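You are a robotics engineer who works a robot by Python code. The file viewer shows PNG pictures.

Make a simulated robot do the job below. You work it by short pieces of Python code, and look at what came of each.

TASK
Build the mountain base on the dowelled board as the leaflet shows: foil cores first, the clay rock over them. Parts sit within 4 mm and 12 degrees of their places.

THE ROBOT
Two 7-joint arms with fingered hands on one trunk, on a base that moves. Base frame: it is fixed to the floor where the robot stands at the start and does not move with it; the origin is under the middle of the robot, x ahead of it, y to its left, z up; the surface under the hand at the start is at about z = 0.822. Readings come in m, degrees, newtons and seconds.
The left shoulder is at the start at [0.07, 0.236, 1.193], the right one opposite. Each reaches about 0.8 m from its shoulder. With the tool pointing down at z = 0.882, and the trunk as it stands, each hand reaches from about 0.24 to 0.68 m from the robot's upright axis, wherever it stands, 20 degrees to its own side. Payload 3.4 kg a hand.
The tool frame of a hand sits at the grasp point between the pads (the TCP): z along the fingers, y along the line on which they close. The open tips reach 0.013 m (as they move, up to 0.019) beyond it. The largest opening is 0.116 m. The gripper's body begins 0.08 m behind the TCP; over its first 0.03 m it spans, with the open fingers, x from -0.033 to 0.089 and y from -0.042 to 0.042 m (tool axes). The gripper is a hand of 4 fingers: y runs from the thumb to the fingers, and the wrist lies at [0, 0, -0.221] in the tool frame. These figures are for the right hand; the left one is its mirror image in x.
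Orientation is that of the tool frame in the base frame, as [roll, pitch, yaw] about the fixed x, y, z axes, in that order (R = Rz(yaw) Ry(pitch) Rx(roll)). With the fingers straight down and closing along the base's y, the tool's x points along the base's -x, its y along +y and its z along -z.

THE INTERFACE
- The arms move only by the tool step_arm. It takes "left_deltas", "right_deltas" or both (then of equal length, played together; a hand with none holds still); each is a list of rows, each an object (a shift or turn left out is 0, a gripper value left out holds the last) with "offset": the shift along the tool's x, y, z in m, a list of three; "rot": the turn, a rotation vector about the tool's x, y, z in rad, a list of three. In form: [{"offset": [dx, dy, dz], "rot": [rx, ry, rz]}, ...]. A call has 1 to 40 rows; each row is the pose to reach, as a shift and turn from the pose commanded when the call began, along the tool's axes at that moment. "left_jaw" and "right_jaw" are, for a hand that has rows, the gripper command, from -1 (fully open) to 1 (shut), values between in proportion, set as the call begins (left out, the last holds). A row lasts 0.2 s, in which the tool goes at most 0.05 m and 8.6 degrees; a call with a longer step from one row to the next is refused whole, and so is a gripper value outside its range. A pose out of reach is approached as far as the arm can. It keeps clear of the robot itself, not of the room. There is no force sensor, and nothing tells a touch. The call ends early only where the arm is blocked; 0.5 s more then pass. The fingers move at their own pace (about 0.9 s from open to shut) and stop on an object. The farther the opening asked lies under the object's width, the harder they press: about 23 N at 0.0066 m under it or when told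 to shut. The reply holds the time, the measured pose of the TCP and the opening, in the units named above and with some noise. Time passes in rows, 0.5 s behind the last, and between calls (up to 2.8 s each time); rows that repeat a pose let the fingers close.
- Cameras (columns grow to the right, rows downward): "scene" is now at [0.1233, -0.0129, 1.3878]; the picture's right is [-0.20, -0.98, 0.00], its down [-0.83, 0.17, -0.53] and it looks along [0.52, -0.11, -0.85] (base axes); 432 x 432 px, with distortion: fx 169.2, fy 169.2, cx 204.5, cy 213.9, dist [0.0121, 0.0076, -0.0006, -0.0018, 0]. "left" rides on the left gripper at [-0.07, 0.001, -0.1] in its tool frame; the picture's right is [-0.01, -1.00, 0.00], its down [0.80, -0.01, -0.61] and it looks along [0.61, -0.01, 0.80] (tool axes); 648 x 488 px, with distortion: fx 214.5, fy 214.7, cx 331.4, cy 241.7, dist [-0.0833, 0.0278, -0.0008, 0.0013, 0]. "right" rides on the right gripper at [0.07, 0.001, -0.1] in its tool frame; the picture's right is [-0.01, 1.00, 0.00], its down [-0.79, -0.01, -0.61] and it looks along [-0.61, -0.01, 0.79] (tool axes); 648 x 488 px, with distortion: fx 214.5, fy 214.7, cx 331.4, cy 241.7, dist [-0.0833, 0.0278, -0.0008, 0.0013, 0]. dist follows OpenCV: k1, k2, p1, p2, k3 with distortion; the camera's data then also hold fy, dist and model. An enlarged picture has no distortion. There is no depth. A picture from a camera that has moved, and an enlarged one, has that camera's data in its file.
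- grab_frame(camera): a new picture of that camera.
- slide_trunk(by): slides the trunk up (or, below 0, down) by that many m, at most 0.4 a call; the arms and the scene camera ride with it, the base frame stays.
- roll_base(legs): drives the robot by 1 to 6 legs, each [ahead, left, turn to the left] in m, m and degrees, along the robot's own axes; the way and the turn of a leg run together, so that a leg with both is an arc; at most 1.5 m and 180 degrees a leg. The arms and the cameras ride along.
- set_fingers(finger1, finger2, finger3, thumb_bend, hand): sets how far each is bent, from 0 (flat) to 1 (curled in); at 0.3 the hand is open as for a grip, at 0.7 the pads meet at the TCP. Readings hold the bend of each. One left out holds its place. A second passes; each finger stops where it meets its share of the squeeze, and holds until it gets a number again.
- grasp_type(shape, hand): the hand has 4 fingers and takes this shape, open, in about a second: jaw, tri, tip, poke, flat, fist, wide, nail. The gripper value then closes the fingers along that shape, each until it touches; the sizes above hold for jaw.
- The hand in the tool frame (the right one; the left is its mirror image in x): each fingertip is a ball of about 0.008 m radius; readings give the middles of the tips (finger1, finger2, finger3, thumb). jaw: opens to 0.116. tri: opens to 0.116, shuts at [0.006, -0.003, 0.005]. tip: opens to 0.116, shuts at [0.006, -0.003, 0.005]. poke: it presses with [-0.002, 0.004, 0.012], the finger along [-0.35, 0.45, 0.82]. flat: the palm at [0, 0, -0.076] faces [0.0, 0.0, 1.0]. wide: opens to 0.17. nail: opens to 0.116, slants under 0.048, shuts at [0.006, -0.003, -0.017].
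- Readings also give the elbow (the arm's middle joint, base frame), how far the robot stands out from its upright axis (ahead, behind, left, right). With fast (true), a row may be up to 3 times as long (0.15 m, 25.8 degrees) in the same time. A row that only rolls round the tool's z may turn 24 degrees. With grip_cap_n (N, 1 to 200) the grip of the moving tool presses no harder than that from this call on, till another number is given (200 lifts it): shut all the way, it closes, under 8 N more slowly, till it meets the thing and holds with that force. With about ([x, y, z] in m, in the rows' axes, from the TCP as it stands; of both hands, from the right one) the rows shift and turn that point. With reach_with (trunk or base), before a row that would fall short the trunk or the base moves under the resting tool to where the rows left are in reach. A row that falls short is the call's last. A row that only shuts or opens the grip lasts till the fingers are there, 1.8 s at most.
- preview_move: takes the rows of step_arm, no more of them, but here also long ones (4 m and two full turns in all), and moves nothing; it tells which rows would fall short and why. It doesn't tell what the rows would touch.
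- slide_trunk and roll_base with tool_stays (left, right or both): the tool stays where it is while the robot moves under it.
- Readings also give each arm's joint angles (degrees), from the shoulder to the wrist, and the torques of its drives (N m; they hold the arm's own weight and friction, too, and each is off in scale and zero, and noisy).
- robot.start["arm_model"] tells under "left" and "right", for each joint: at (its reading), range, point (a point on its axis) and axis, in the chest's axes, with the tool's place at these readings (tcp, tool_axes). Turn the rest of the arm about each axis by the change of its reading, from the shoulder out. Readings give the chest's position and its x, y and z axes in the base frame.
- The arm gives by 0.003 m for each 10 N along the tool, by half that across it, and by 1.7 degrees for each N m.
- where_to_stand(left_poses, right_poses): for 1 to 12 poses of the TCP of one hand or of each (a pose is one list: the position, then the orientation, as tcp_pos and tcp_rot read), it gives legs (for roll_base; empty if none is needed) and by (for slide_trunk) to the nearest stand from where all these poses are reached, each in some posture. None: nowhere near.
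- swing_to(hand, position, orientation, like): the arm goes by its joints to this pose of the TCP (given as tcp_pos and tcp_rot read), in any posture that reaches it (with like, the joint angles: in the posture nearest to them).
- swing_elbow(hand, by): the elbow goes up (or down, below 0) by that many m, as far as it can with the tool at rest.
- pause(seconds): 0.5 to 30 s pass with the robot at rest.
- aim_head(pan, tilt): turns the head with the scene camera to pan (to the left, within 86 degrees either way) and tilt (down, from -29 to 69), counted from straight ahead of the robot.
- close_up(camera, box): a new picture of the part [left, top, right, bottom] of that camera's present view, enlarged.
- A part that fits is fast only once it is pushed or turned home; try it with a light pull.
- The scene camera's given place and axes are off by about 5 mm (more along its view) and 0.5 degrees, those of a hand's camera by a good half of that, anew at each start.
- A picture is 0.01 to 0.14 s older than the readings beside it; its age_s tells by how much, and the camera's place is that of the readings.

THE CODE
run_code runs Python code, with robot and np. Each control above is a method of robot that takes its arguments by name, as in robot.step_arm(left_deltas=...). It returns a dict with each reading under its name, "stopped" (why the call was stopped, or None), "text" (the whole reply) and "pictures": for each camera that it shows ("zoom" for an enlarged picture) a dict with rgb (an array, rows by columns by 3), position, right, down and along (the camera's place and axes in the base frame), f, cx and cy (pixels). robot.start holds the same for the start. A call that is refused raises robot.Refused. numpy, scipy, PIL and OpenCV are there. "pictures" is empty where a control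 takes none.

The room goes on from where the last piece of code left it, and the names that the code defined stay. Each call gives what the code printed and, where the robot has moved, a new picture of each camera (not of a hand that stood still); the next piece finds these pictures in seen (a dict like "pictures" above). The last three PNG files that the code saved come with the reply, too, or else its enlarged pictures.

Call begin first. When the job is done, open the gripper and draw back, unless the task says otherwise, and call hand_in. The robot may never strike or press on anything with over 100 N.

Request:
begin()

```text
The code runs in /workdir/runs/start0.
time: 0.0
left_tcp_pos: [0.4253, 0.3374, 1.1481]
left_tcp_rot: [180.0, -0.1, 180.0]
left_width: 0.116
left_shape: jaw
left_bend: [0.3, 0.3, 0.3, 0.3]
left_fingertips: [[-0.0191, 0.0661, 0.0045], [0.0189, 0.0657, 0.0057], [0.0191, -0.0657, 0.0052], [-0.0197, -0.066, 0.0049]]
left_joint angles: [-11.6, 131.0, 21.0, 102.5, -49.9, 86.3, -66.8]
left_joint torques: [7.38, 5.42, 5.08, -3.07, -0.01, 0.01, 0.07]
left_elbow: [0.1359, 0.4368, 1.3722]
right_tcp_pos: [0.4275, -0.0803, 1.0689]
right_tcp_rot: [-179.9, -0.1, 179.9]
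right_width: 0.1159
right_shape: jaw
right_bend: [0.3, 0.3, 0.3, 0.3]
right_fingertips: [[0.0186, 0.0665, 0.0049], [-0.0185, 0.0658, 0.0044], [-0.0188, -0.0655, 0.0054], [0.019, -0.0668, 0.005]]
right_joint angles: [80.4, 27.1, -61.7, 104.4, -92.9, 115.1, 164.5]
right_joint torques: [11.76, 1.13, 6.19, 1.64, 0.01, -0.02, -0.01]
right_elbow: [0.3241, -0.3391, 1.161]
trunk travel left (down, up): [-0.7, 0.24]
robot x, y, heading: [-0.001, -0.0016, -0.0]
stands out: [0.521, 0.263, 0.513, 0.407]
chest position: [0.003, 0.0005, 1.1927]
chest axes: [[1.0, 0.0, -0.0025], [0.0, 1.0, -0.0008], [0.0025, 0.0008, 1.0]]
head pan, tilt: [-11.4, 57.7]
at 0 s; pictures: scene, right, left
```

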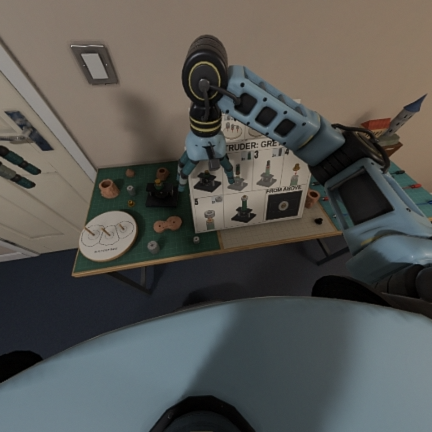

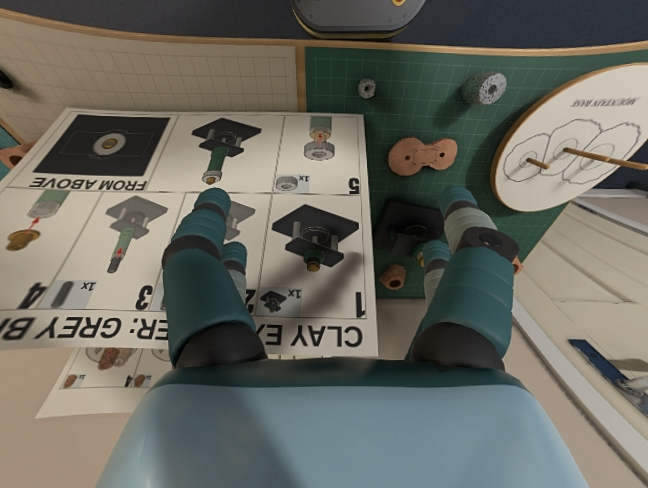

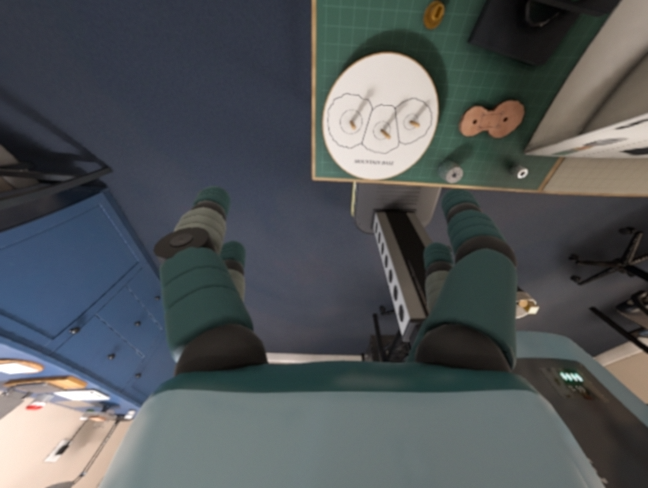

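```python
from PIL import Image
print(robot.start.keys())
print(robot.start["arm_model"])
for c,p in robot.start["pictures"].items():
    print(c, {k:v for k,v in p.items() if k!='rgb'})
r=robot.close_up(camera="scene", box=[60,140,240,290]); Image.fromarray(r["pictures"]["zoom"]["rgb"]).save("a.png")
print(r["text"])
r=robot.close_up(camera="scene", box=[180,80,340,240]); Image.fromarray(r["pictures"]["zoom"]["rgb"]).save("b.png")
r=robot.close_up(camera="scene", box=[290,90,432,240]); Image.fromarray(r["pictures"]["zoom"]["rgb"]).save("c.png")
```

```text
dict_keys(['stopped', 'text', 'time', 'left_tcp_pos', 'left_tcp_rot', 'left_width', 'left_shape', 'left_bend', 'left_fingertips', 'left_joint angles', 'left_joint torques', 'left_elbow', 'right_tcp_pos', 'right_tcp_rot', 'right_width', 'right_shape', 'right_bend', 'right_fingertips', 'right_joint angles', 'right_joint torques', 'right_elbow', 'trunk travel left (down, up)', 'robot x, y, heading', 'stands out', 'chest position', 'chest axes', 'head pan, tilt', 'pictures', 'arm_model'])
{'left': {'at': [-11.57, 130.96, 20.97, 102.53, -49.87, 86.26, -66.82], 'range': [[-66.0, 170.0], [-23.0, 147.0], [-147.0, 147.0], [2.0, 144.0], [-164.0, 164.0], [-115.0, 115.0], [-172.0, 172.0]], 'point': [[0.067, 0.1683, 0.0004], [0.067, 0.2352, 0.0004], [0.0776, 0.2971, 0.0532], [0.1303, 0.4348, 0.1786], [0.229, 0.4164, 0.1911], [0.4184, 0.3353, 0.1784], [0.4186, 0.3353, 0.1234]], 'axis': [[0.0, -1.0, -0.0008], [0.9802, 0.0002, -0.1981], [-0.1299, -0.7547, -0.6431], [0.211, 0.6127, -0.7616], [-0.9176, 0.3927, 0.0617], [0.3936, 0.9193, 0.0023], [-0.0041, -0.0008, 1.0]], 'slides': [False, False, False, False, False, False, False], 'tcp': [0.4193, 0.3355, -0.043], 'tool_axes': [[-1.0, 0.0001, -0.0041], [0.0001, 1.0, 0.0008], [0.0041, 0.0008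, -1.0]]}, 'right': {'at': [80.43, 27.1, -61.73, 104.4, -92.86, 115.1, 164.51], 'range': [[-66.0, 170.0], [-23.0, 147.0], [-147.0, 147.0], [2.0, 144.0], [-164.0, 164.0], [-115.0, 115.0], [-172.0, 172.0]], 'point': [[0.067, -0.1701, 0.0001], [0.067, -0.237, 0.0001], [0.139, -0.2744, -0.0119], [0.3207, -0.3391, -0.0283], [0.3718, -0.2615, 0.0118], [0.4214, -0.0814, 0.0997], [0.4216, -0.0814, 0.0447]], 'axis': [[0.0, -1.0, -0.0008], [-0.1637, 0.0008, -0.9865], [0.8782, -0.4555, -0.1461], [-0.0687, -0.4224, 0.9038], [0.2401, 0.8723, 0.4259], [-0.9637, 0.2671, -0.0037], [0.0041, 0.0009, -1.0]], 'slides': [False, False, False, False, False, False, False], 'tcp': [0.4223, -0.0813, -0.1217], 'tool_axes': [[-1.0, 0.0001, -0.0041], [0.0001, 1.0, 0.0009], [0.0041, 0.0009, -1.0]]}}
scene {'position': array([ 0.1233, -0.0129,  1.3878]), 'right': array([-0.1973, -0.9803,  0.0013]), 'down': array([-0.8298,  0.1663, -0.5328]), 'along': array([ 0.5221, -0.1062, -0.8463]), 'f': 169.2, 'cx': 204.5, 'cy': 213.9, 'fy': 169.2, 'dist': array([ 0.0121,  0.0076, -0.0006, -0.0018,  0.    ]), 'model': 'radial', 'age_s': 0.049}
right {'position': array([ 0.3575, -0.0788,  1.1695]), 'right': array([0.0093, 1.    , 0.    ]), 'down': array([ 0.7955, -0.0074,  0.606 ]), 'along': array([ 0.6059, -0.0056, -0.7955]), 'f': 214.5, 'cx': 331.4, 'cy': 241.7, 'fy': 214.7, 'dist': array([-0.0833,  0.0278, -0.0008,  0.0013,  0.    ]), 'model': 'radial', 'age_s': 0.022}
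left {'position': array([0.4951, 0.337 , 1.2465]), 'right': array([ 9.1e-03, -1.0e+00,  2.0e-04]), 'down': array([-0.7942, -0.007 ,  0.6076]), 'along': array([-0.6076, -0.0057, -0.7942]), 'f': 214.5, 'cx': 331.4, 'cy': 241.7, 'fy': 214.7, 'dist': array([-0.0833,  0.0278, -0.0008,  0.0013,  0.    ]), 'model': 'radial', 'age_s': 0.047}
2.43 times; it has an f, cx and cy of its own
at 0 s; pictures: a.png, b.png, c.png
```

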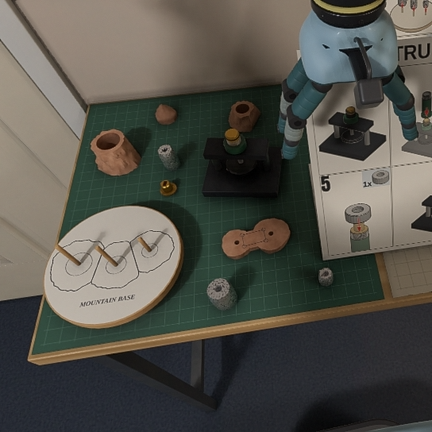

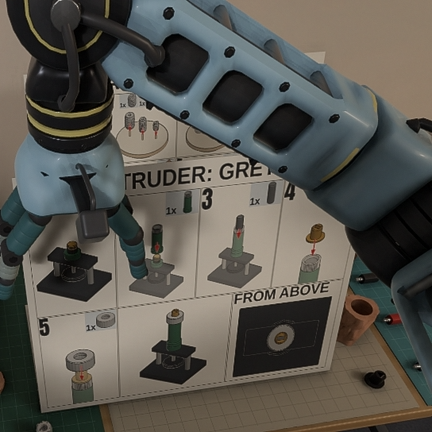

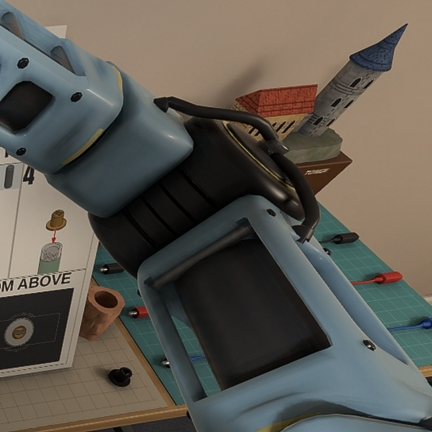

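```python
import cv2
from scipy.spatial.transform import Rotation as Rot
np.set_printoptions(precision=4, suppress=True)
S={}  # last state
def upd(r):
    for k,v in r.items():
        if k not in('pictures','text'): S[k]=v
    return r
upd(robot.start)
def ray(p,u,v):
    K=np.array([[p['f'],0,p['cx']],[0,p.get('fy',p['f']),p['cy']],[0,0,1.]])
    d=p.get('dist',None)
    if d is None: x=(u-p['cx'])/p['f']; y=(v-p['cy'])/p.get('fy',p['f'])
    else:
        x,y=cv2.undistortPointsIter(np.array([[[u,v]]],float),K,np.array(d,float),None,None,(3,100,1e-9))[0,0]
    w=x*np.array(p['right'])+y*np.array(p['down'])+np.array(p['along'])
    return np.array(p['position'],float),w/np.linalg.norm(w)
def onz(p,u,v,z):
    o,w=ray(p,u,v); return o+w*(z-o[2])/w[2]
def proj(p,P):
    P=np.atleast_2d(np.array(P,float))-np.array(p['position'])
    M=np.array([p['right'],p['down'],p['along']]).T
    c=np.linalg.solve(M,P.T).T
    K=np.array([[p['f'],0,p['cx']],[0,p.get('fy',p['f']),p['cy']],[0,0,1.]])
    d=np.array(p.get('dist',np.zeros(5)),float)
    uv,_=cv2.projectPoints(c.reshape(-1,1,3),np.zeros(3),np.zeros(3),K,d)
    return uv.reshape(-1,2)
def tri(obs):
    A=np.zeros((3,3));b=np.zeros(3);rs=[]
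    for p,u,v in obs:
        o,w=ray(p,u,v);M=np.eye(3)-np.outer(w,w);A+=M;b+=M@o;rs.append((o,M))
    P=np.linalg.solve(A,b)
    return P,np.array([np.linalg.norm(M@(P-o)) for o,M in rs])
P0=robot.start['pictures']
sc,rc,lc=P0['scene'],P0['right'],P0['left']
print('leaflet BL',tri([(sc,195,233),(rc,364,114)]))
print('leaflet BR',tri([(sc,302,217),(rc,66,108)]))
print('small foil',tri([(sc,196,239),(rc,367,88),(lc,521,172)]))
print('big foil',tri([(sc,153,245),(rc,487,88),(lc,453,173)]))
for n,(u,v) in dict(board=(108,236),tl=(72,277),cone=(129,172),ring=(108,187),ring2=(161,173),peanut=(167,224),ring3=(312,198)).items():
    print(n,onz(sc,u,v,0.83))
```

```text
leaflet BL (array([ 0.3929, -0.0334,  0.8311]), array([0.0006, 0.0006]))
leaflet BR (array([ 0.3772, -0.4435,  0.8367]), array([0.0007, 0.0007]))
small foil (array([ 0.3629, -0.0337,  0.8475]), array([0.002 , 0.0014, 0.0022]))
big foil (array([0.3619, 0.1099, 0.8616]), array([0.001 , 0.0019, 0.0013]))
board [0.4435 0.2733 0.83  ]
tl [0.3205 0.3667 0.83  ]
cone [0.7575 0.2111 0.83  ]
ring [0.6821 0.2956 0.83  ]
ring2 [0.7233 0.0685 0.83  ]
peanut [0.4511 0.0637 0.83  ]
ring3 [ 0.456  -0.5336  0.83  ]
at 0 s; pictures: none, as the robot has not moved
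```

```python
def RM(rpy): return Rot.from_euler('xyz',rpy,degrees=True).as_matrix()
def RPY(R): return Rot.from_matrix(R).as_euler('xyz',degrees=True)
def pose(h): return np.array(S[h+'_tcp_pos'],float),RM(S[h+'_tcp_rot'])
def rows_to(p0,R0,p1,R1,step=0.03,rstep=6,minrows=1):
    rv=Rot.from_matrix(R0.T@R1).as_rotvec(); d=R0.T@(np.array(p1)-p0)
    n=int(max(minrows,np.ceil(np.linalg.norm(d)/step),np.ceil(np.degrees(np.linalg.norm(rv))/rstep)))
    return [{'offset':(d*i/n).tolist(),'rot':(rv*i/n).tolist()} for i in range(1,n+1)]
def st(h):
    print(h,np.array(S[h+'_tcp_pos']),S[h+'_tcp_rot'],'w',S[h+'_width'],'t',S['time'],'stop',S['stopped'],'J',S[h+'_joint angles'])
def go(h,p=None,R=None,step=0.03,rstep=6,jaw=None,quiet=False,**kw):
    p0,R0=pose(h)
    if p is None:p=p0
    if R is None:R=R0
    rows=rows_to(p0,R0,p,R,step,rstep)
    assert len(rows)<=40,len(rows)
    a={h+'_deltas':rows}
    if jaw is not None:a[h+'_jaw']=jaw
    r=upd(robot.step_arm(**a,**kw))
    if not quiet or r['stopped']: st(h)
    return r
def prev(h,p,R):
    p0,R0=pose(h)
    r=robot.preview_move(**{h+'_deltas':rows_to(p0,R0,p,R,0.05,8)})
    print(r['text'])
def save(p,name,scale=1):
    im=Image.fromarray(p['rgb'] if isinstance(p,dict) else p)
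    if scale!=1: im=im.resize((int(im.width*scale),int(im.height*scale)),Image.LANCZOS)
    im.save(name)
def zoom(cam,box,name=None,scale=1):
    r=robot.close_up(camera=cam,box=[int(b) for b in box]);p=r['pictures']['zoom']
    if name: save(p,name,scale)
    return p
def grab(cam): return robot.grab_frame(camera=cam)['pictures'][cam]
p,R=pose('right')
r=go('right',p+[-0.02,0,0.10])
print(r['text'])
r=go('right',[0.40,-0.20,1.27])
```

```text
right [ 0.4069 -0.0812  1.1704] [-179.8, -0.1, 179.9] w 0.1159 t 2.2 stop None J [108.5, 29.6, -75.3, 99.1, -69.2, 110.1, 165.3]
time: 2.2
left_tcp_pos: [0.4255, 0.3374, 1.1483]
left_tcp_rot: [-179.9, -0.1, 180.0]
left_width: 0.116
left_shape: jaw
left_bend: [0.3, 0.3, 0.3, 0.3]
left_fingertips: [[-0.0191, 0.0661, 0.0045], [0.0189, 0.0657, 0.0057], [0.0191, -0.0657, 0.0052], [-0.0197, -0.066, 0.0049]]
left_joint angles: [-11.6, 131.1, 21.1, 102.2, -49.7, 86.5, -67.0]
left_joint torques: [7.59, 5.42, 4.91, -2.89, -0.03, 0.06, 0.06]
left_elbow: [0.1352, 0.436, 1.369]
right_tcp_pos: [0.4069, -0.0812, 1.1704]
right_tcp_rot: [-179.8, -0.1, 179.9]
right_width: 0.1159
right_shape: jaw
right_bend: [0.3, 0.3, 0.3, 0.3]
right_fingertips: [[0.0186, 0.0665, 0.0049], [-0.0185, 0.0658, 0.0044], [-0.0188, -0.0655, 0.0054], [0.019, -0.0668, 0.005]]
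right_joint angles: [108.5, 29.6, -75.3, 99.1, -69.2, 110.1, 165.3]
right_joint torques: [11.54, 1.59, 6.27, -0.1, 0.1, 0.04, 0.03]
right_elbow: [0.3044, -0.3468, 1.2788]
right joints allow a turn about the tool's z of: [10.0, -330.0]
trunk travel left (down, up): [-0.7, 0.24]
robot x, y, heading: [-0.001, -0.0016, -0.0]
stands out: [0.521, 0.263, 0.512, 0.414]
chest position: [0.003, 0.0018, 1.1918]
chest axes: [[1.0, 0.0, -0.0025], [0.0, 1.0, -0.0007], [0.0025, 0.0007, 1.0]]
head pan, tilt: [-11.4, 57.7]
right [ 0.4001 -0.2014  1.2702] [180.0, -0.2, 179.9] w 0.1159 t 4.1 stop None J [143.8, 42.9, -105.3, 91.5, -49.9, 111.0, 140.8]
at 4 s; pictures: scene, right
```

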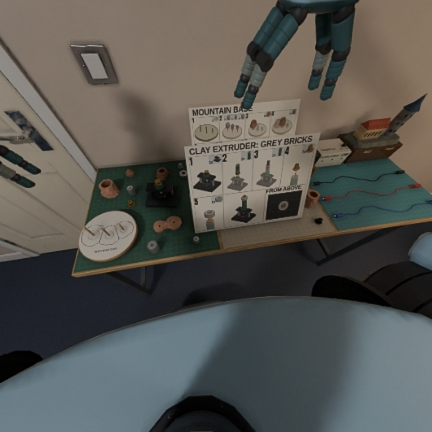

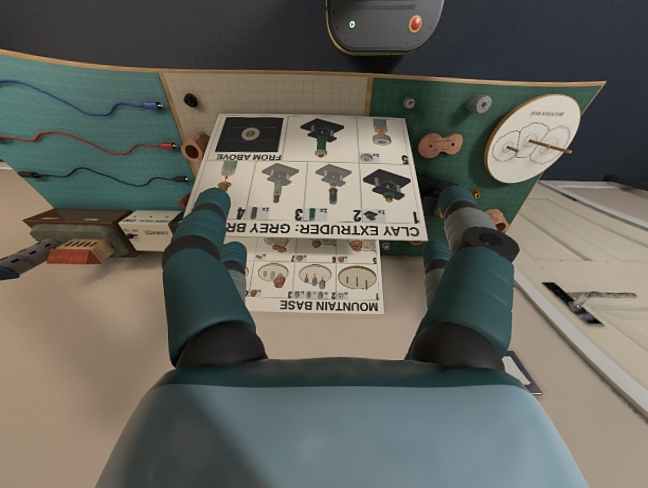

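```python
sc,rc=seen['scene'],seen['right']
zoom('scene',[180,90,310,160],'a.png',2)
p=zoom('right',[230,225,400,325]);save(p['rgb'][::-1,::-1],'b.png',1.5)
print('front TL',tri([(sc,184,147),(rc,427,241)]))
print('rear TL',tri([(sc,188,107),(rc,384,313)]))
print('rear TR',onz(sc,301,99,1.05), onz(sc,320,133,1.05))
```

```text
front TL (array([ 0.5521, -0.0387,  1.0767]), array([0.0019, 0.0019]))
rear TL (array([ 0.7596, -0.0832,  1.08  ]), array([0.0004, 0.0004]))
rear TR [ 0.7909 -0.546   1.05  ] [ 0.5671 -0.4959  1.05  ]
at 4 s; pictures: a.png, b.png
```

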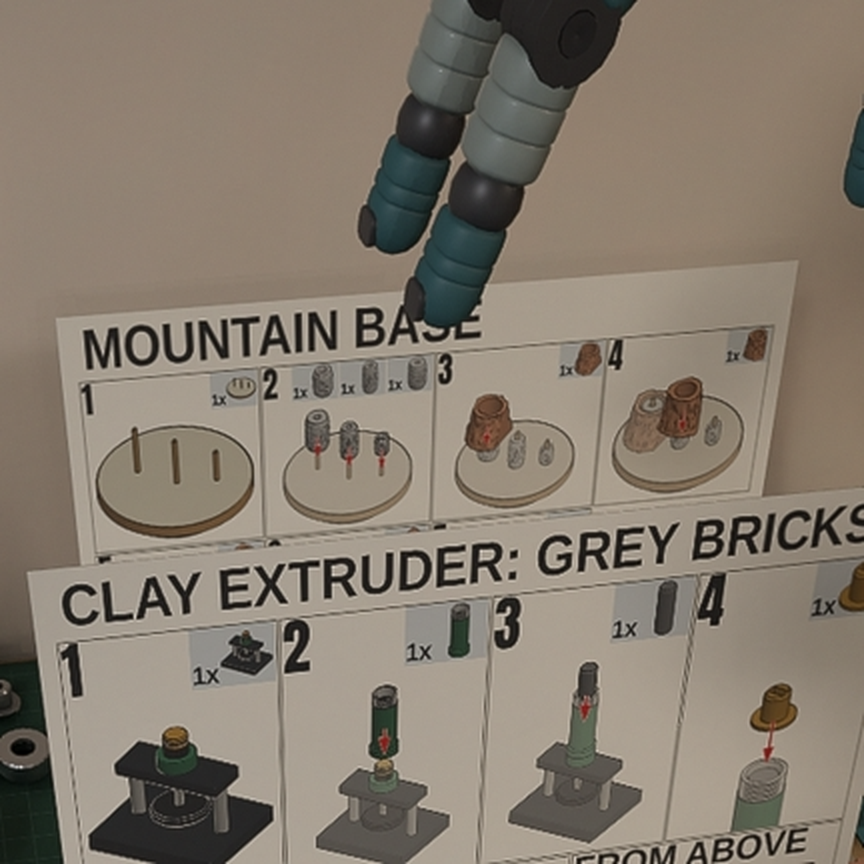

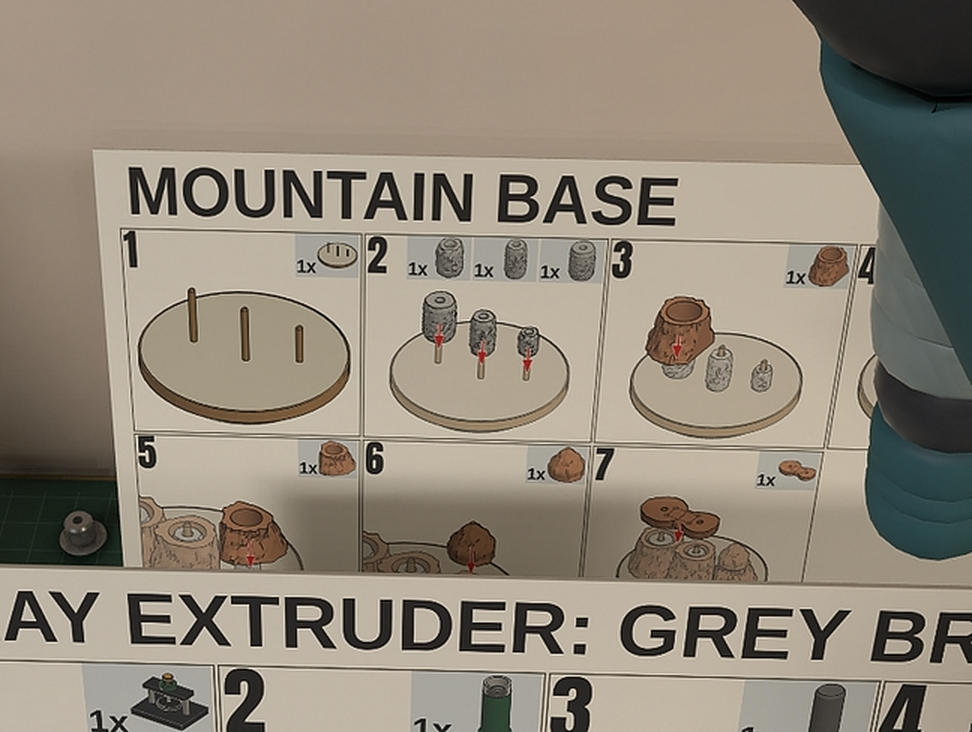

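```python
R=RM([180,0,180])
prev('right',[0.60,-0.28,1.19],R)
r=go('right',[0.60,-0.28,1.19],R)
```

```text
every row is in reach
right fingertips at the last pose, as now bent (base frame): [[0.581, -0.212, 1.185], [0.619, -0.212, 1.185], [0.619, -0.344, 1.185], [0.581, -0.344, 1.185]]
right [ 0.5989 -0.2782  1.1915] [-179.9, 0.0, 179.9] w 0.1159 t 6.5 stop None J [119.4, 18.8, -115.1, 30.3, -63.4, 106.6, 99.2]
at 6 s; pictures: scene, right
```

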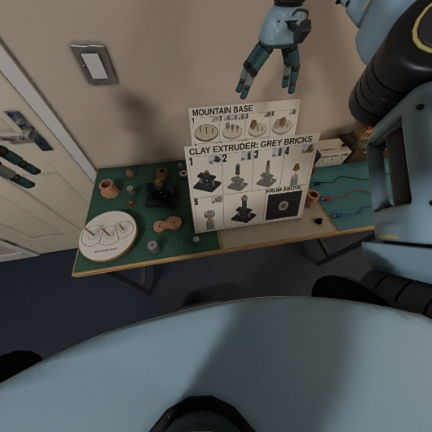

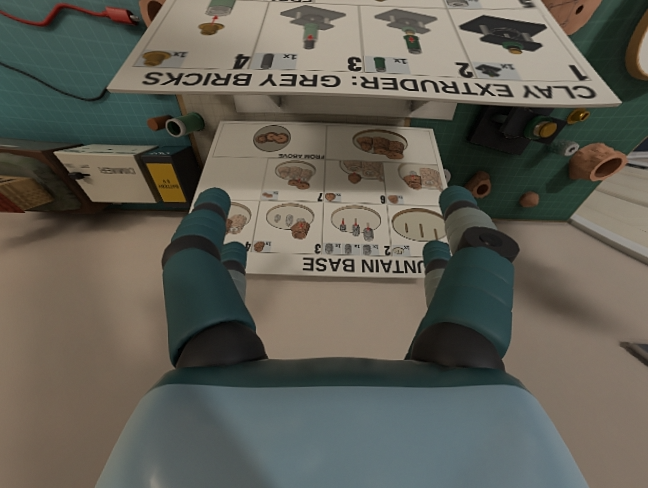

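```python
rcA=seen['right']; scA=seen['scene']
for n,b in zip('abc',[[335,112,450,205],[235,112,350,205],[255,190,395,265]]):
    p=zoom('right',b);save(p['rgb'][::-1,::-1],n+'.png',1.7)
```

```text
at 6 s; pictures: a.png, b.png, c.png
```

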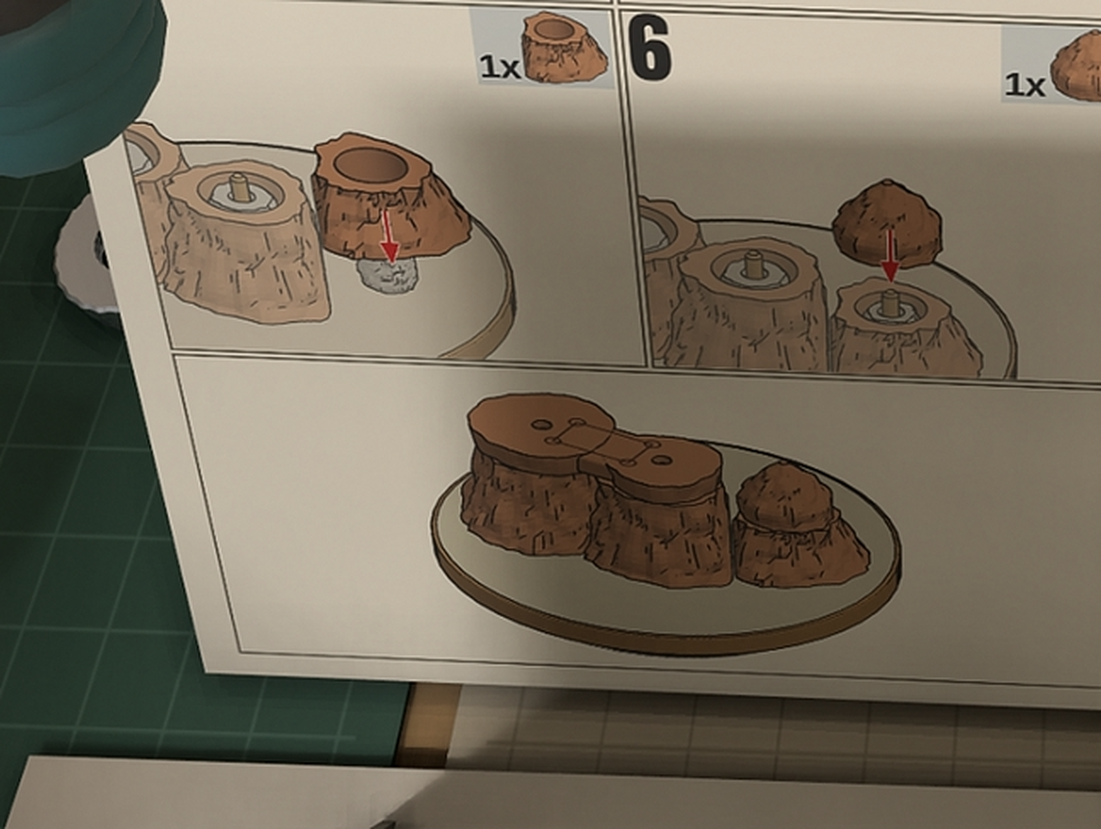

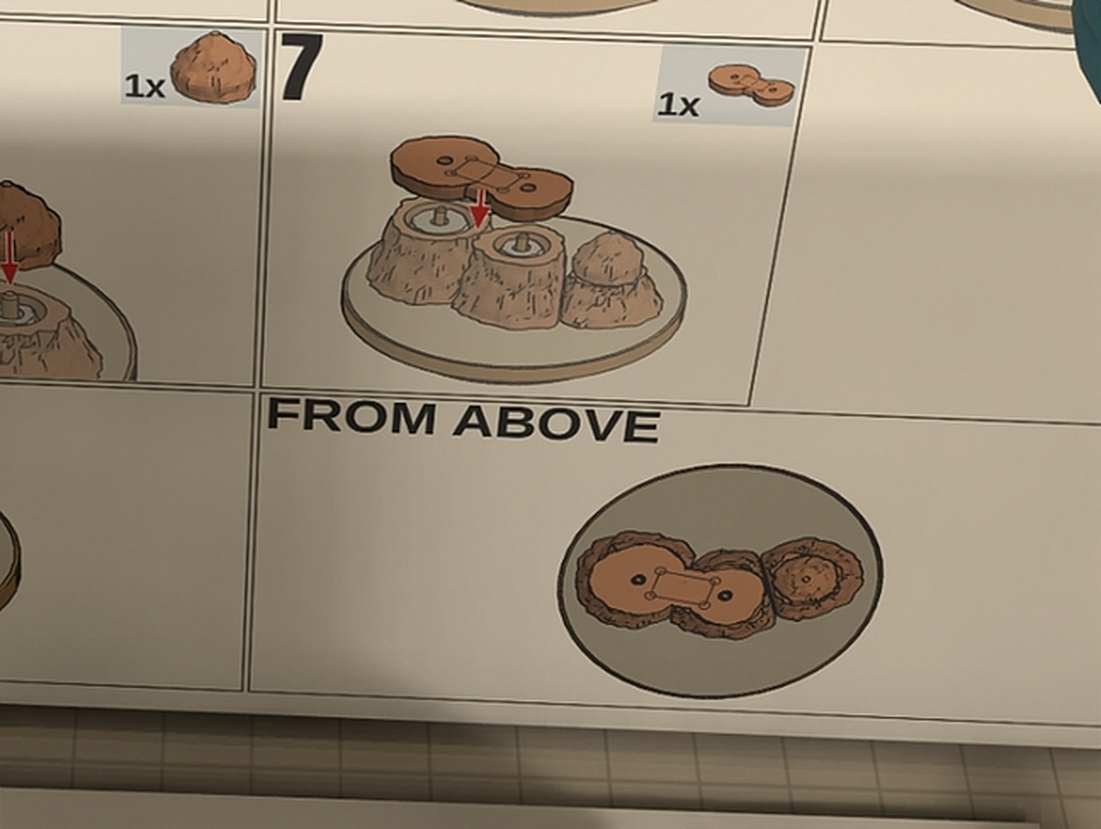

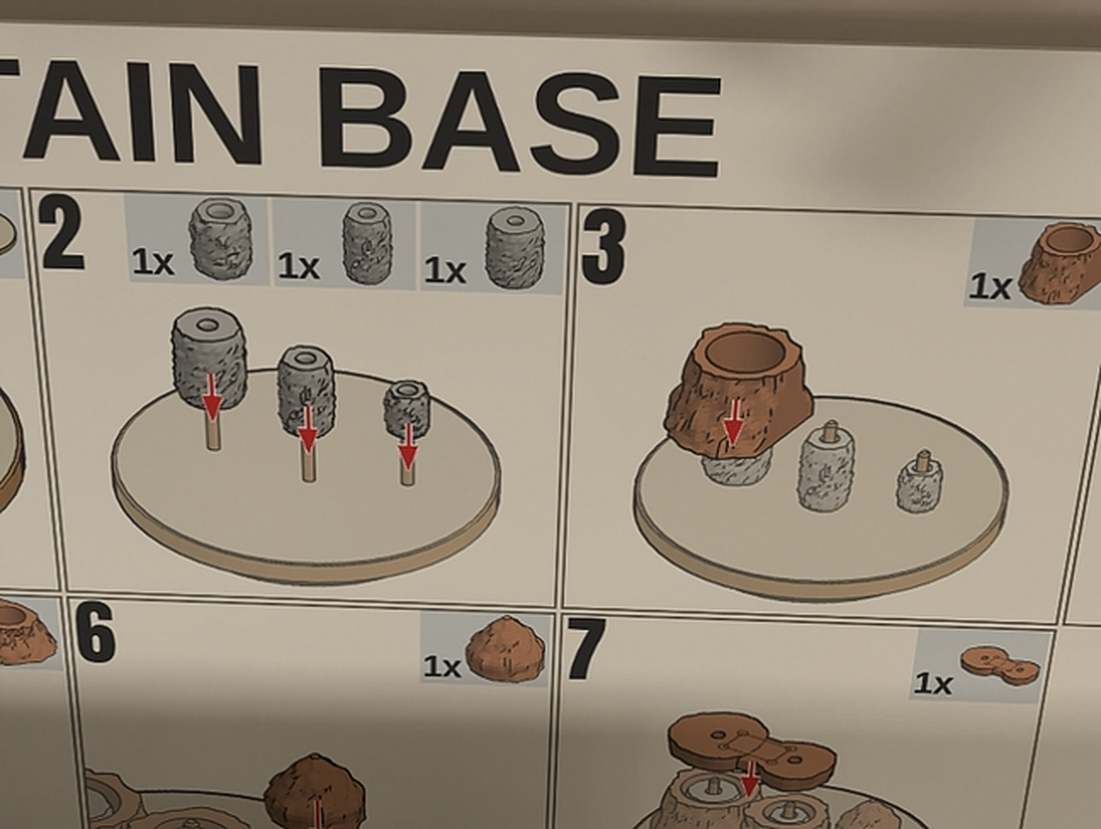

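```python
LF={}
for n,b in zip('abc',[[248,120,298,157],[350,125,415,166],[215,195,275,245]]):
    p=zoom('right',b);LF[n]=p;save(p['rgb'][::-1,::-1],n+'.png',1.7)
```

```text
at 6 s; pictures: a.png, b.png, c.png
```

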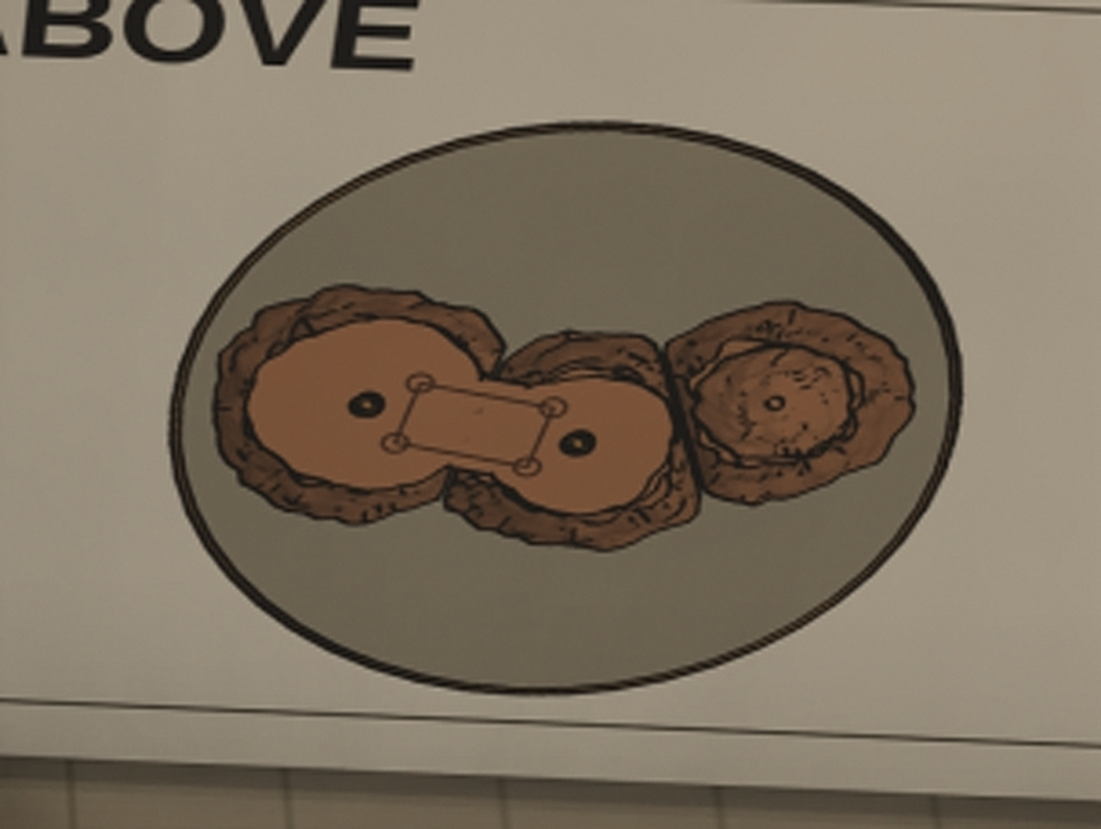

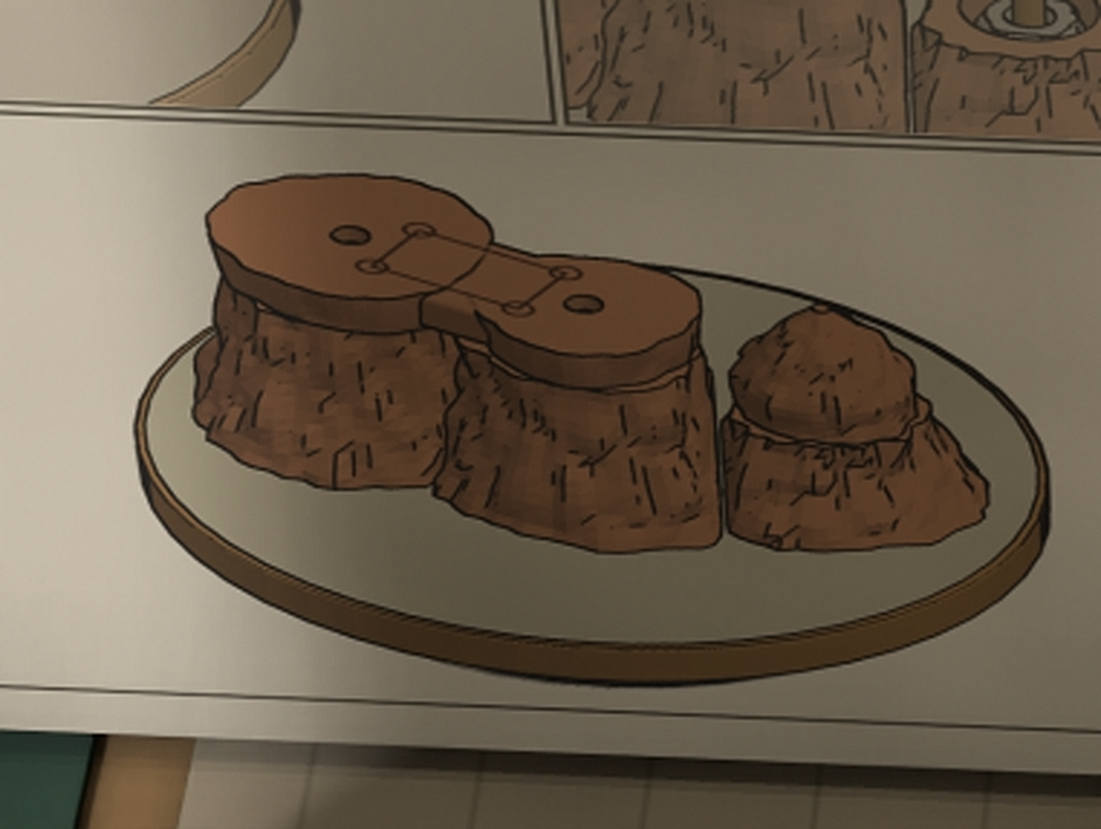

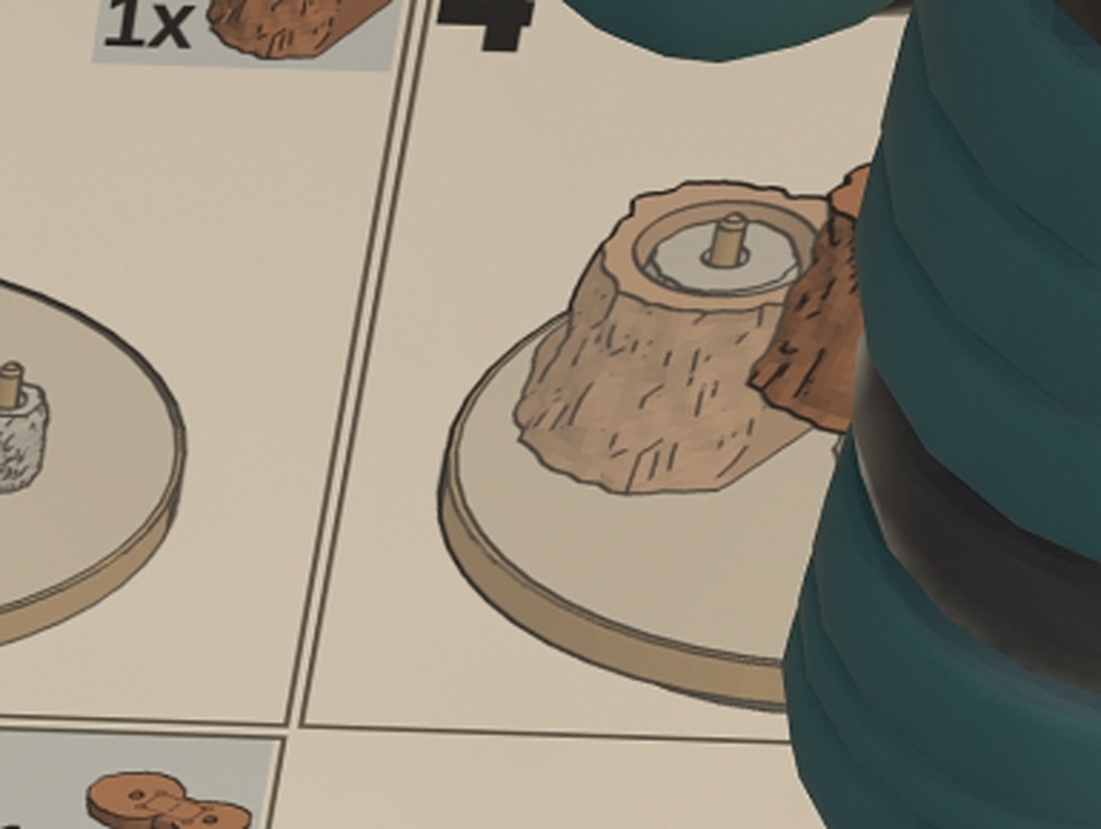

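```python
r=go('right',[0.52,-0.40,1.19],R)
rcB=grab('right')
p=zoom('right',[0,0,648,488])
r=go('right',[0.44,-0.56,1.17],R)
r=go('right',[0.44,-0.56,1.05],R)
rcC=grab('right')
uv=proj(rcC,[0.456,-0.53,0.84])[0];print(uv)
p=zoom('right',[uv[0]-60,uv[1]-45,uv[0]+60,uv[1]+45]);save(p['rgb'][::-1,::-1],'a.png',1.5)
```

```text
right [ 0.5191 -0.3998  1.1879] [-179.8, 0.1, -180.0] w 0.1159 t 9.0 stop None J [132.6, 48.5, -120.0, 62.8, -67.7, 105.3, 100.0]
right [ 0.443  -0.5613  1.1681] [179.6, 0.2, -179.9] w 0.1159 t 10.9 stop None J [138.7, 67.3, -122.0, 59.8, -81.5, 110.3, 79.0]
right [ 0.4389 -0.5596  1.0496] [179.9, 0.0, -179.8] w 0.1159 t 12.4 stop None J [132.9, 77.9, -127.8, 74.2, -83.2, 96.5, 83.8]
[352.1252 157.0696]
at 12 s; pictures: scene, right, a.png
```

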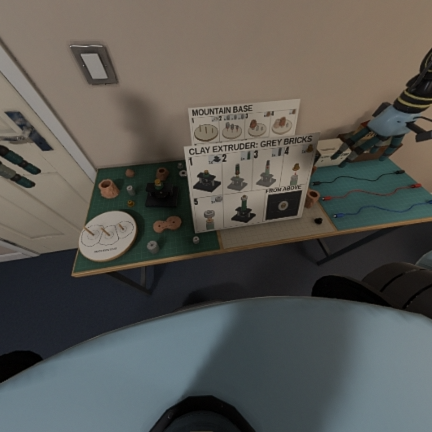

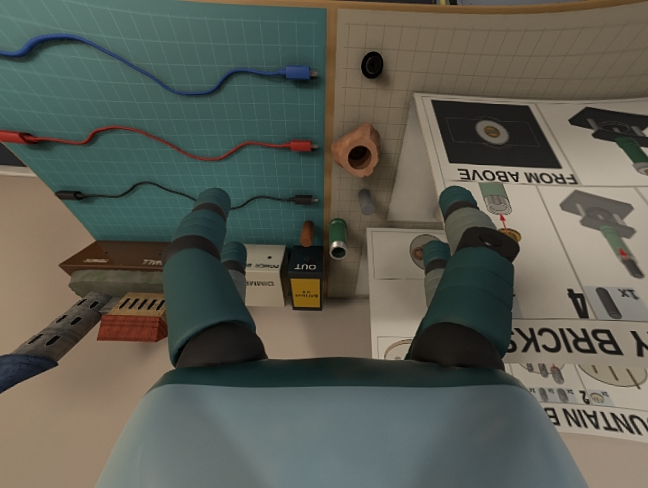

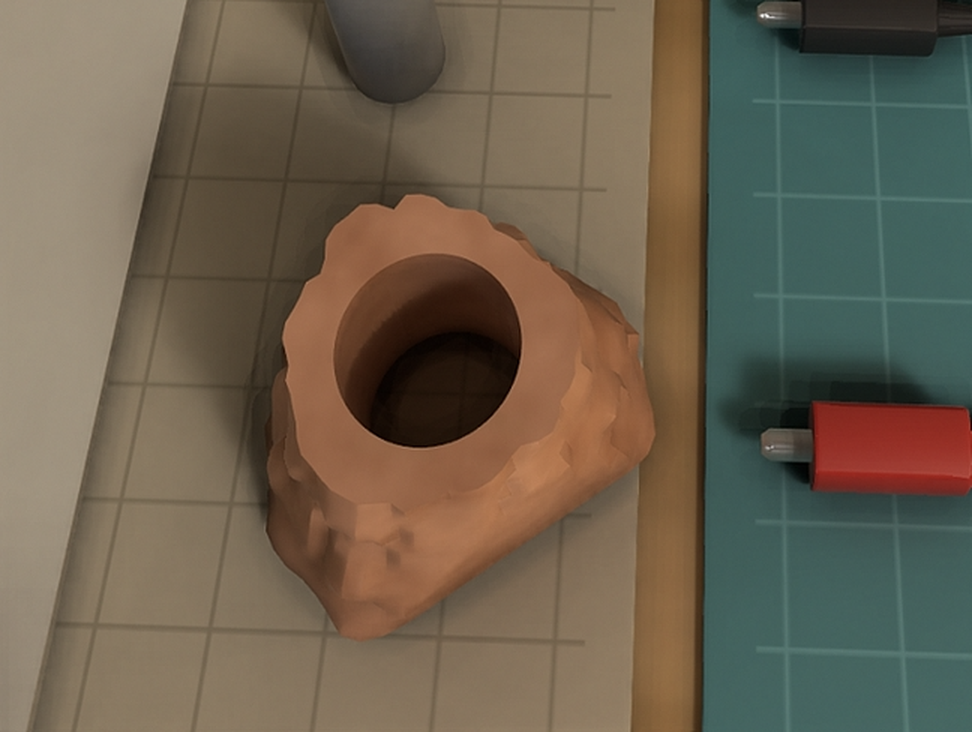

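```python
zMid0=p
r=go('right',[0.36,-0.56,1.12],R)
r=go('left',[0.40,0.27,1.03],R)
print(r['text'])
lc1=grab('left')
def zat(cam,P,w,name=None,scale=1.5,flip=False,pic=None):
    g=pic or grab(cam)
    uv=proj(g,P)[0]; H,W=g['rgb'].shape[:2]; h=w*H/W
    l=np.clip(uv[0]-w/2,0,W-w);t=np.clip(uv[1]-h/2,0,H-h)
    z=zoom(cam,[l,t,l+w,t+h])
    if name: save(z['rgb'][::-1,::-1] if flip else z['rgb'],name,scale)
    return z
z1=zat('left',[0.44,0.27,0.84],240,'a.png')
print({k:v for k,v in z1.items() if k!='rgb'})
```

```text
right [ 0.3587 -0.5601  1.1225] [-179.9, -0.3, 179.9] w 0.1159 t 16.6 stop None J [51.5, 92.8, -27.2, 87.5, -89.3, 114.5, 85.7]
left [0.3987 0.2691 1.0275] [180.0, -0.1, 180.0] w 0.116 t 18.9 stop None J [-21.1, 133.0, 19.0, 121.6, -57.8, 64.2, -50.6]
time: 18.9
left_tcp_pos: [0.3987, 0.2691, 1.0275]
left_tcp_rot: [180.0, -0.1, 180.0]
left_width: 0.116
left_shape: jaw
left_bend: [0.3, 0.3, 0.3, 0.3]
left_fingertips: [[-0.0191, 0.0661, 0.0045], [0.0189, 0.0657, 0.0057], [0.0191, -0.0657, 0.0052], [-0.0197, -0.066, 0.0049]]
left_joint angles: [-21.1, 133.0, 19.0, 121.6, -57.8, 64.2, -50.6]
left_joint torques: [8.23, 3.67, 4.41, -2.34, -0.03, 0.14, 0.0]
left_elbow: [0.1643, 0.4303, 1.367]
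right_tcp_pos: [0.3585, -0.5603, 1.1225]
right_tcp_rot: [-179.9, -0.3, 179.9]
right_width: 0.1159
right_shape: jaw
right_bend: [0.3, 0.3, 0.3, 0.3]
right_fingertips: [[0.0186, 0.0665, 0.0049], [-0.0185, 0.0658, 0.0044], [-0.0188, -0.0655, 0.0054], [0.019, -0.0668, 0.005]]
right_joint angles: [51.4, 92.9, -27.3, 87.5, -89.3, 114.4, 85.7]
right_joint torques: [5.2, 8.63, 6.2, 1.4, -0.03, 0.01, 0.0]
right_elbow: [0.0844, -0.5131, 1.2191]
left joints allow a turn about the tool's z of: [130.0, -230.0]
trunk travel left (down, up): [-0.705, 0.235]
robot x, y, heading: [-0.001, -0.0016, -0.0]
stands out: [0.494, 0.263, 0.506, 0.636]
chest position: [0.0013, -0.0009, 1.1978]
chest axes: [[1.0, 0.0, -0.0017], [0.0, 1.0, 0.0008], [0.0017, -0.0008, 1.0]]
head pan, tilt: [-11.4, 57.7]
{'position': array([0.4689, 0.2695, 1.1272]), 'right': array([ 0.0098, -1.    ,  0.    ]), 'down': array([-0.7931, -0.0077,  0.609 ]), 'along': array([-0.609 , -0.006 , -0.7931]), 'f': 536.4, 'cx': 329.4, 'cy': 587.0, 'age_s': 0.032}
at 19 s; pictures: scene, right, left, a.png
```

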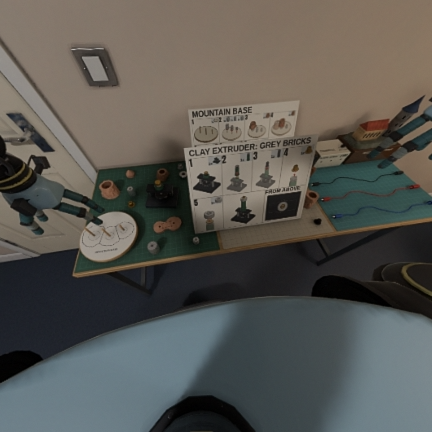

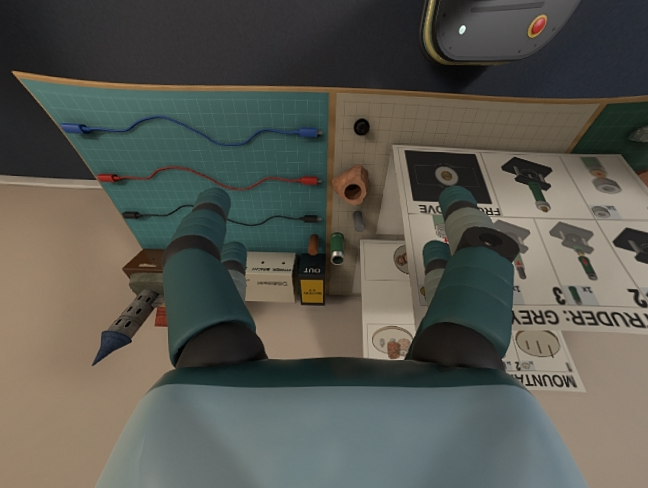

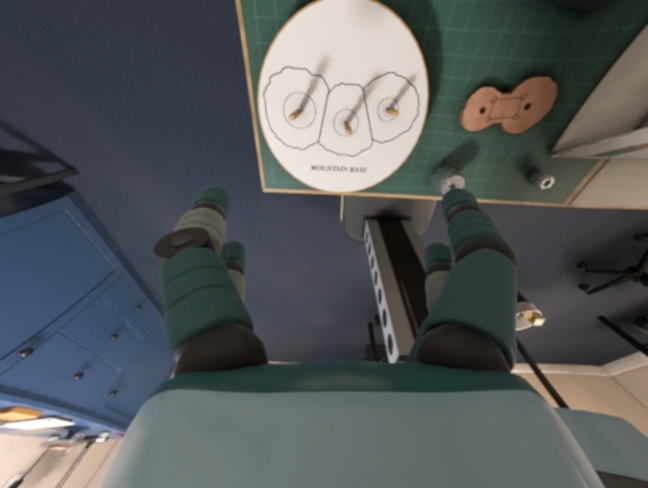

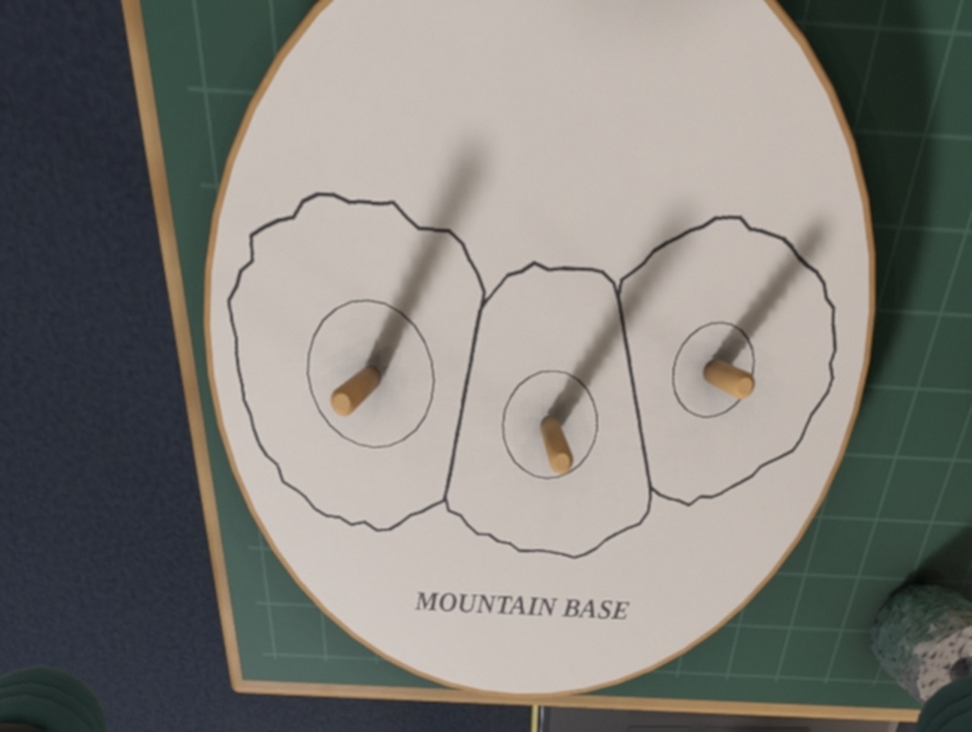

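```python
def RD(yaw): return RM([180,0,yaw])
def view(h,P,w):
    g=grab(h); z=zat(h,P,w,pic=g); p,R=pose(h)
    for q in (g,z): q['tcp']=p.copy(); q['R']=R.copy(); q['h']=h
    return g,z
C=np.array([0.435,0.265,0.835])
VL=[]
VL.append(view('left',C,240))
for yaw,z,off in [(180,0.96,0.0),(120,1.0,0.01),(75,0.96,0.0),(180,1.08,0.0),(250,1.0,0.01),(300,0.96,0.0),(359,1.0,0.01)]:
    Rr=RD(yaw); p=np.array([C[0],C[1],z])+Rr[:,0]*off
    r=go('left',p,Rr,rstep=8)
    upd(robot.pause(seconds=0.5))
    VL.append(view('left',C,270 if z<0.98 else 230))
ims=[cv2.resize(z['rgb'],(486,366)) for g,z in VL]
save(np.vstack([np.hstack(ims[:4]),np.hstack(ims[4:8])]),'a.png')
```

```text
left [0.4347 0.2656 0.9615] [179.9, 0.0, 180.0] w 0.116 t 20.2 stop None J [-40.5, 133.6, 26.4, 113.8, -66.4, 58.6, -47.8]
left [0.4306 0.2733 0.9989] [179.9, -0.1, 119.8] w 0.116 t 22.8 stop None J [-38.1, 126.4, 32.4, 114.8, -68.3, 68.7, -107.9]
left [0.4345 0.2641 0.9591] [180.0, 0.1, 75.1] w 0.116 t 25.1 stop None J [-46.8, 127.2, 35.2, 113.9, -72.9, 64.7, -149.9]
left [0.4345 0.2656 1.0824] [-179.9, -0.1, 180.0] w 0.116 t 28.9 stop None J [-26.3, 133.2, 30.6, 110.0, -54.6, 75.2, -53.3]
left [0.4326 0.2564 0.9986] [-180.0, 0.2, -110.0] w 0.116 t 31.9 stop None J [-35.7, 134.1, 28.2, 114.7, -62.5, 63.0, 22.2]
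left [0.4358 0.2647 0.9593] [-179.9, -0.1, -59.9] w 0.116 t 34.3 stop None J [-40.9, 134.0, 26.4, 113.8, -66.4, 58.0, 72.6]
left [0.4444 0.2646 1.0011] [179.9, 0.1, -1.1] w 0.116 t 37.0 stop None J [-36.2, 134.9, 27.7, 111.2, -60.6, 63.4, 127.6]
at 37 s; pictures: scene, left, a.png
```

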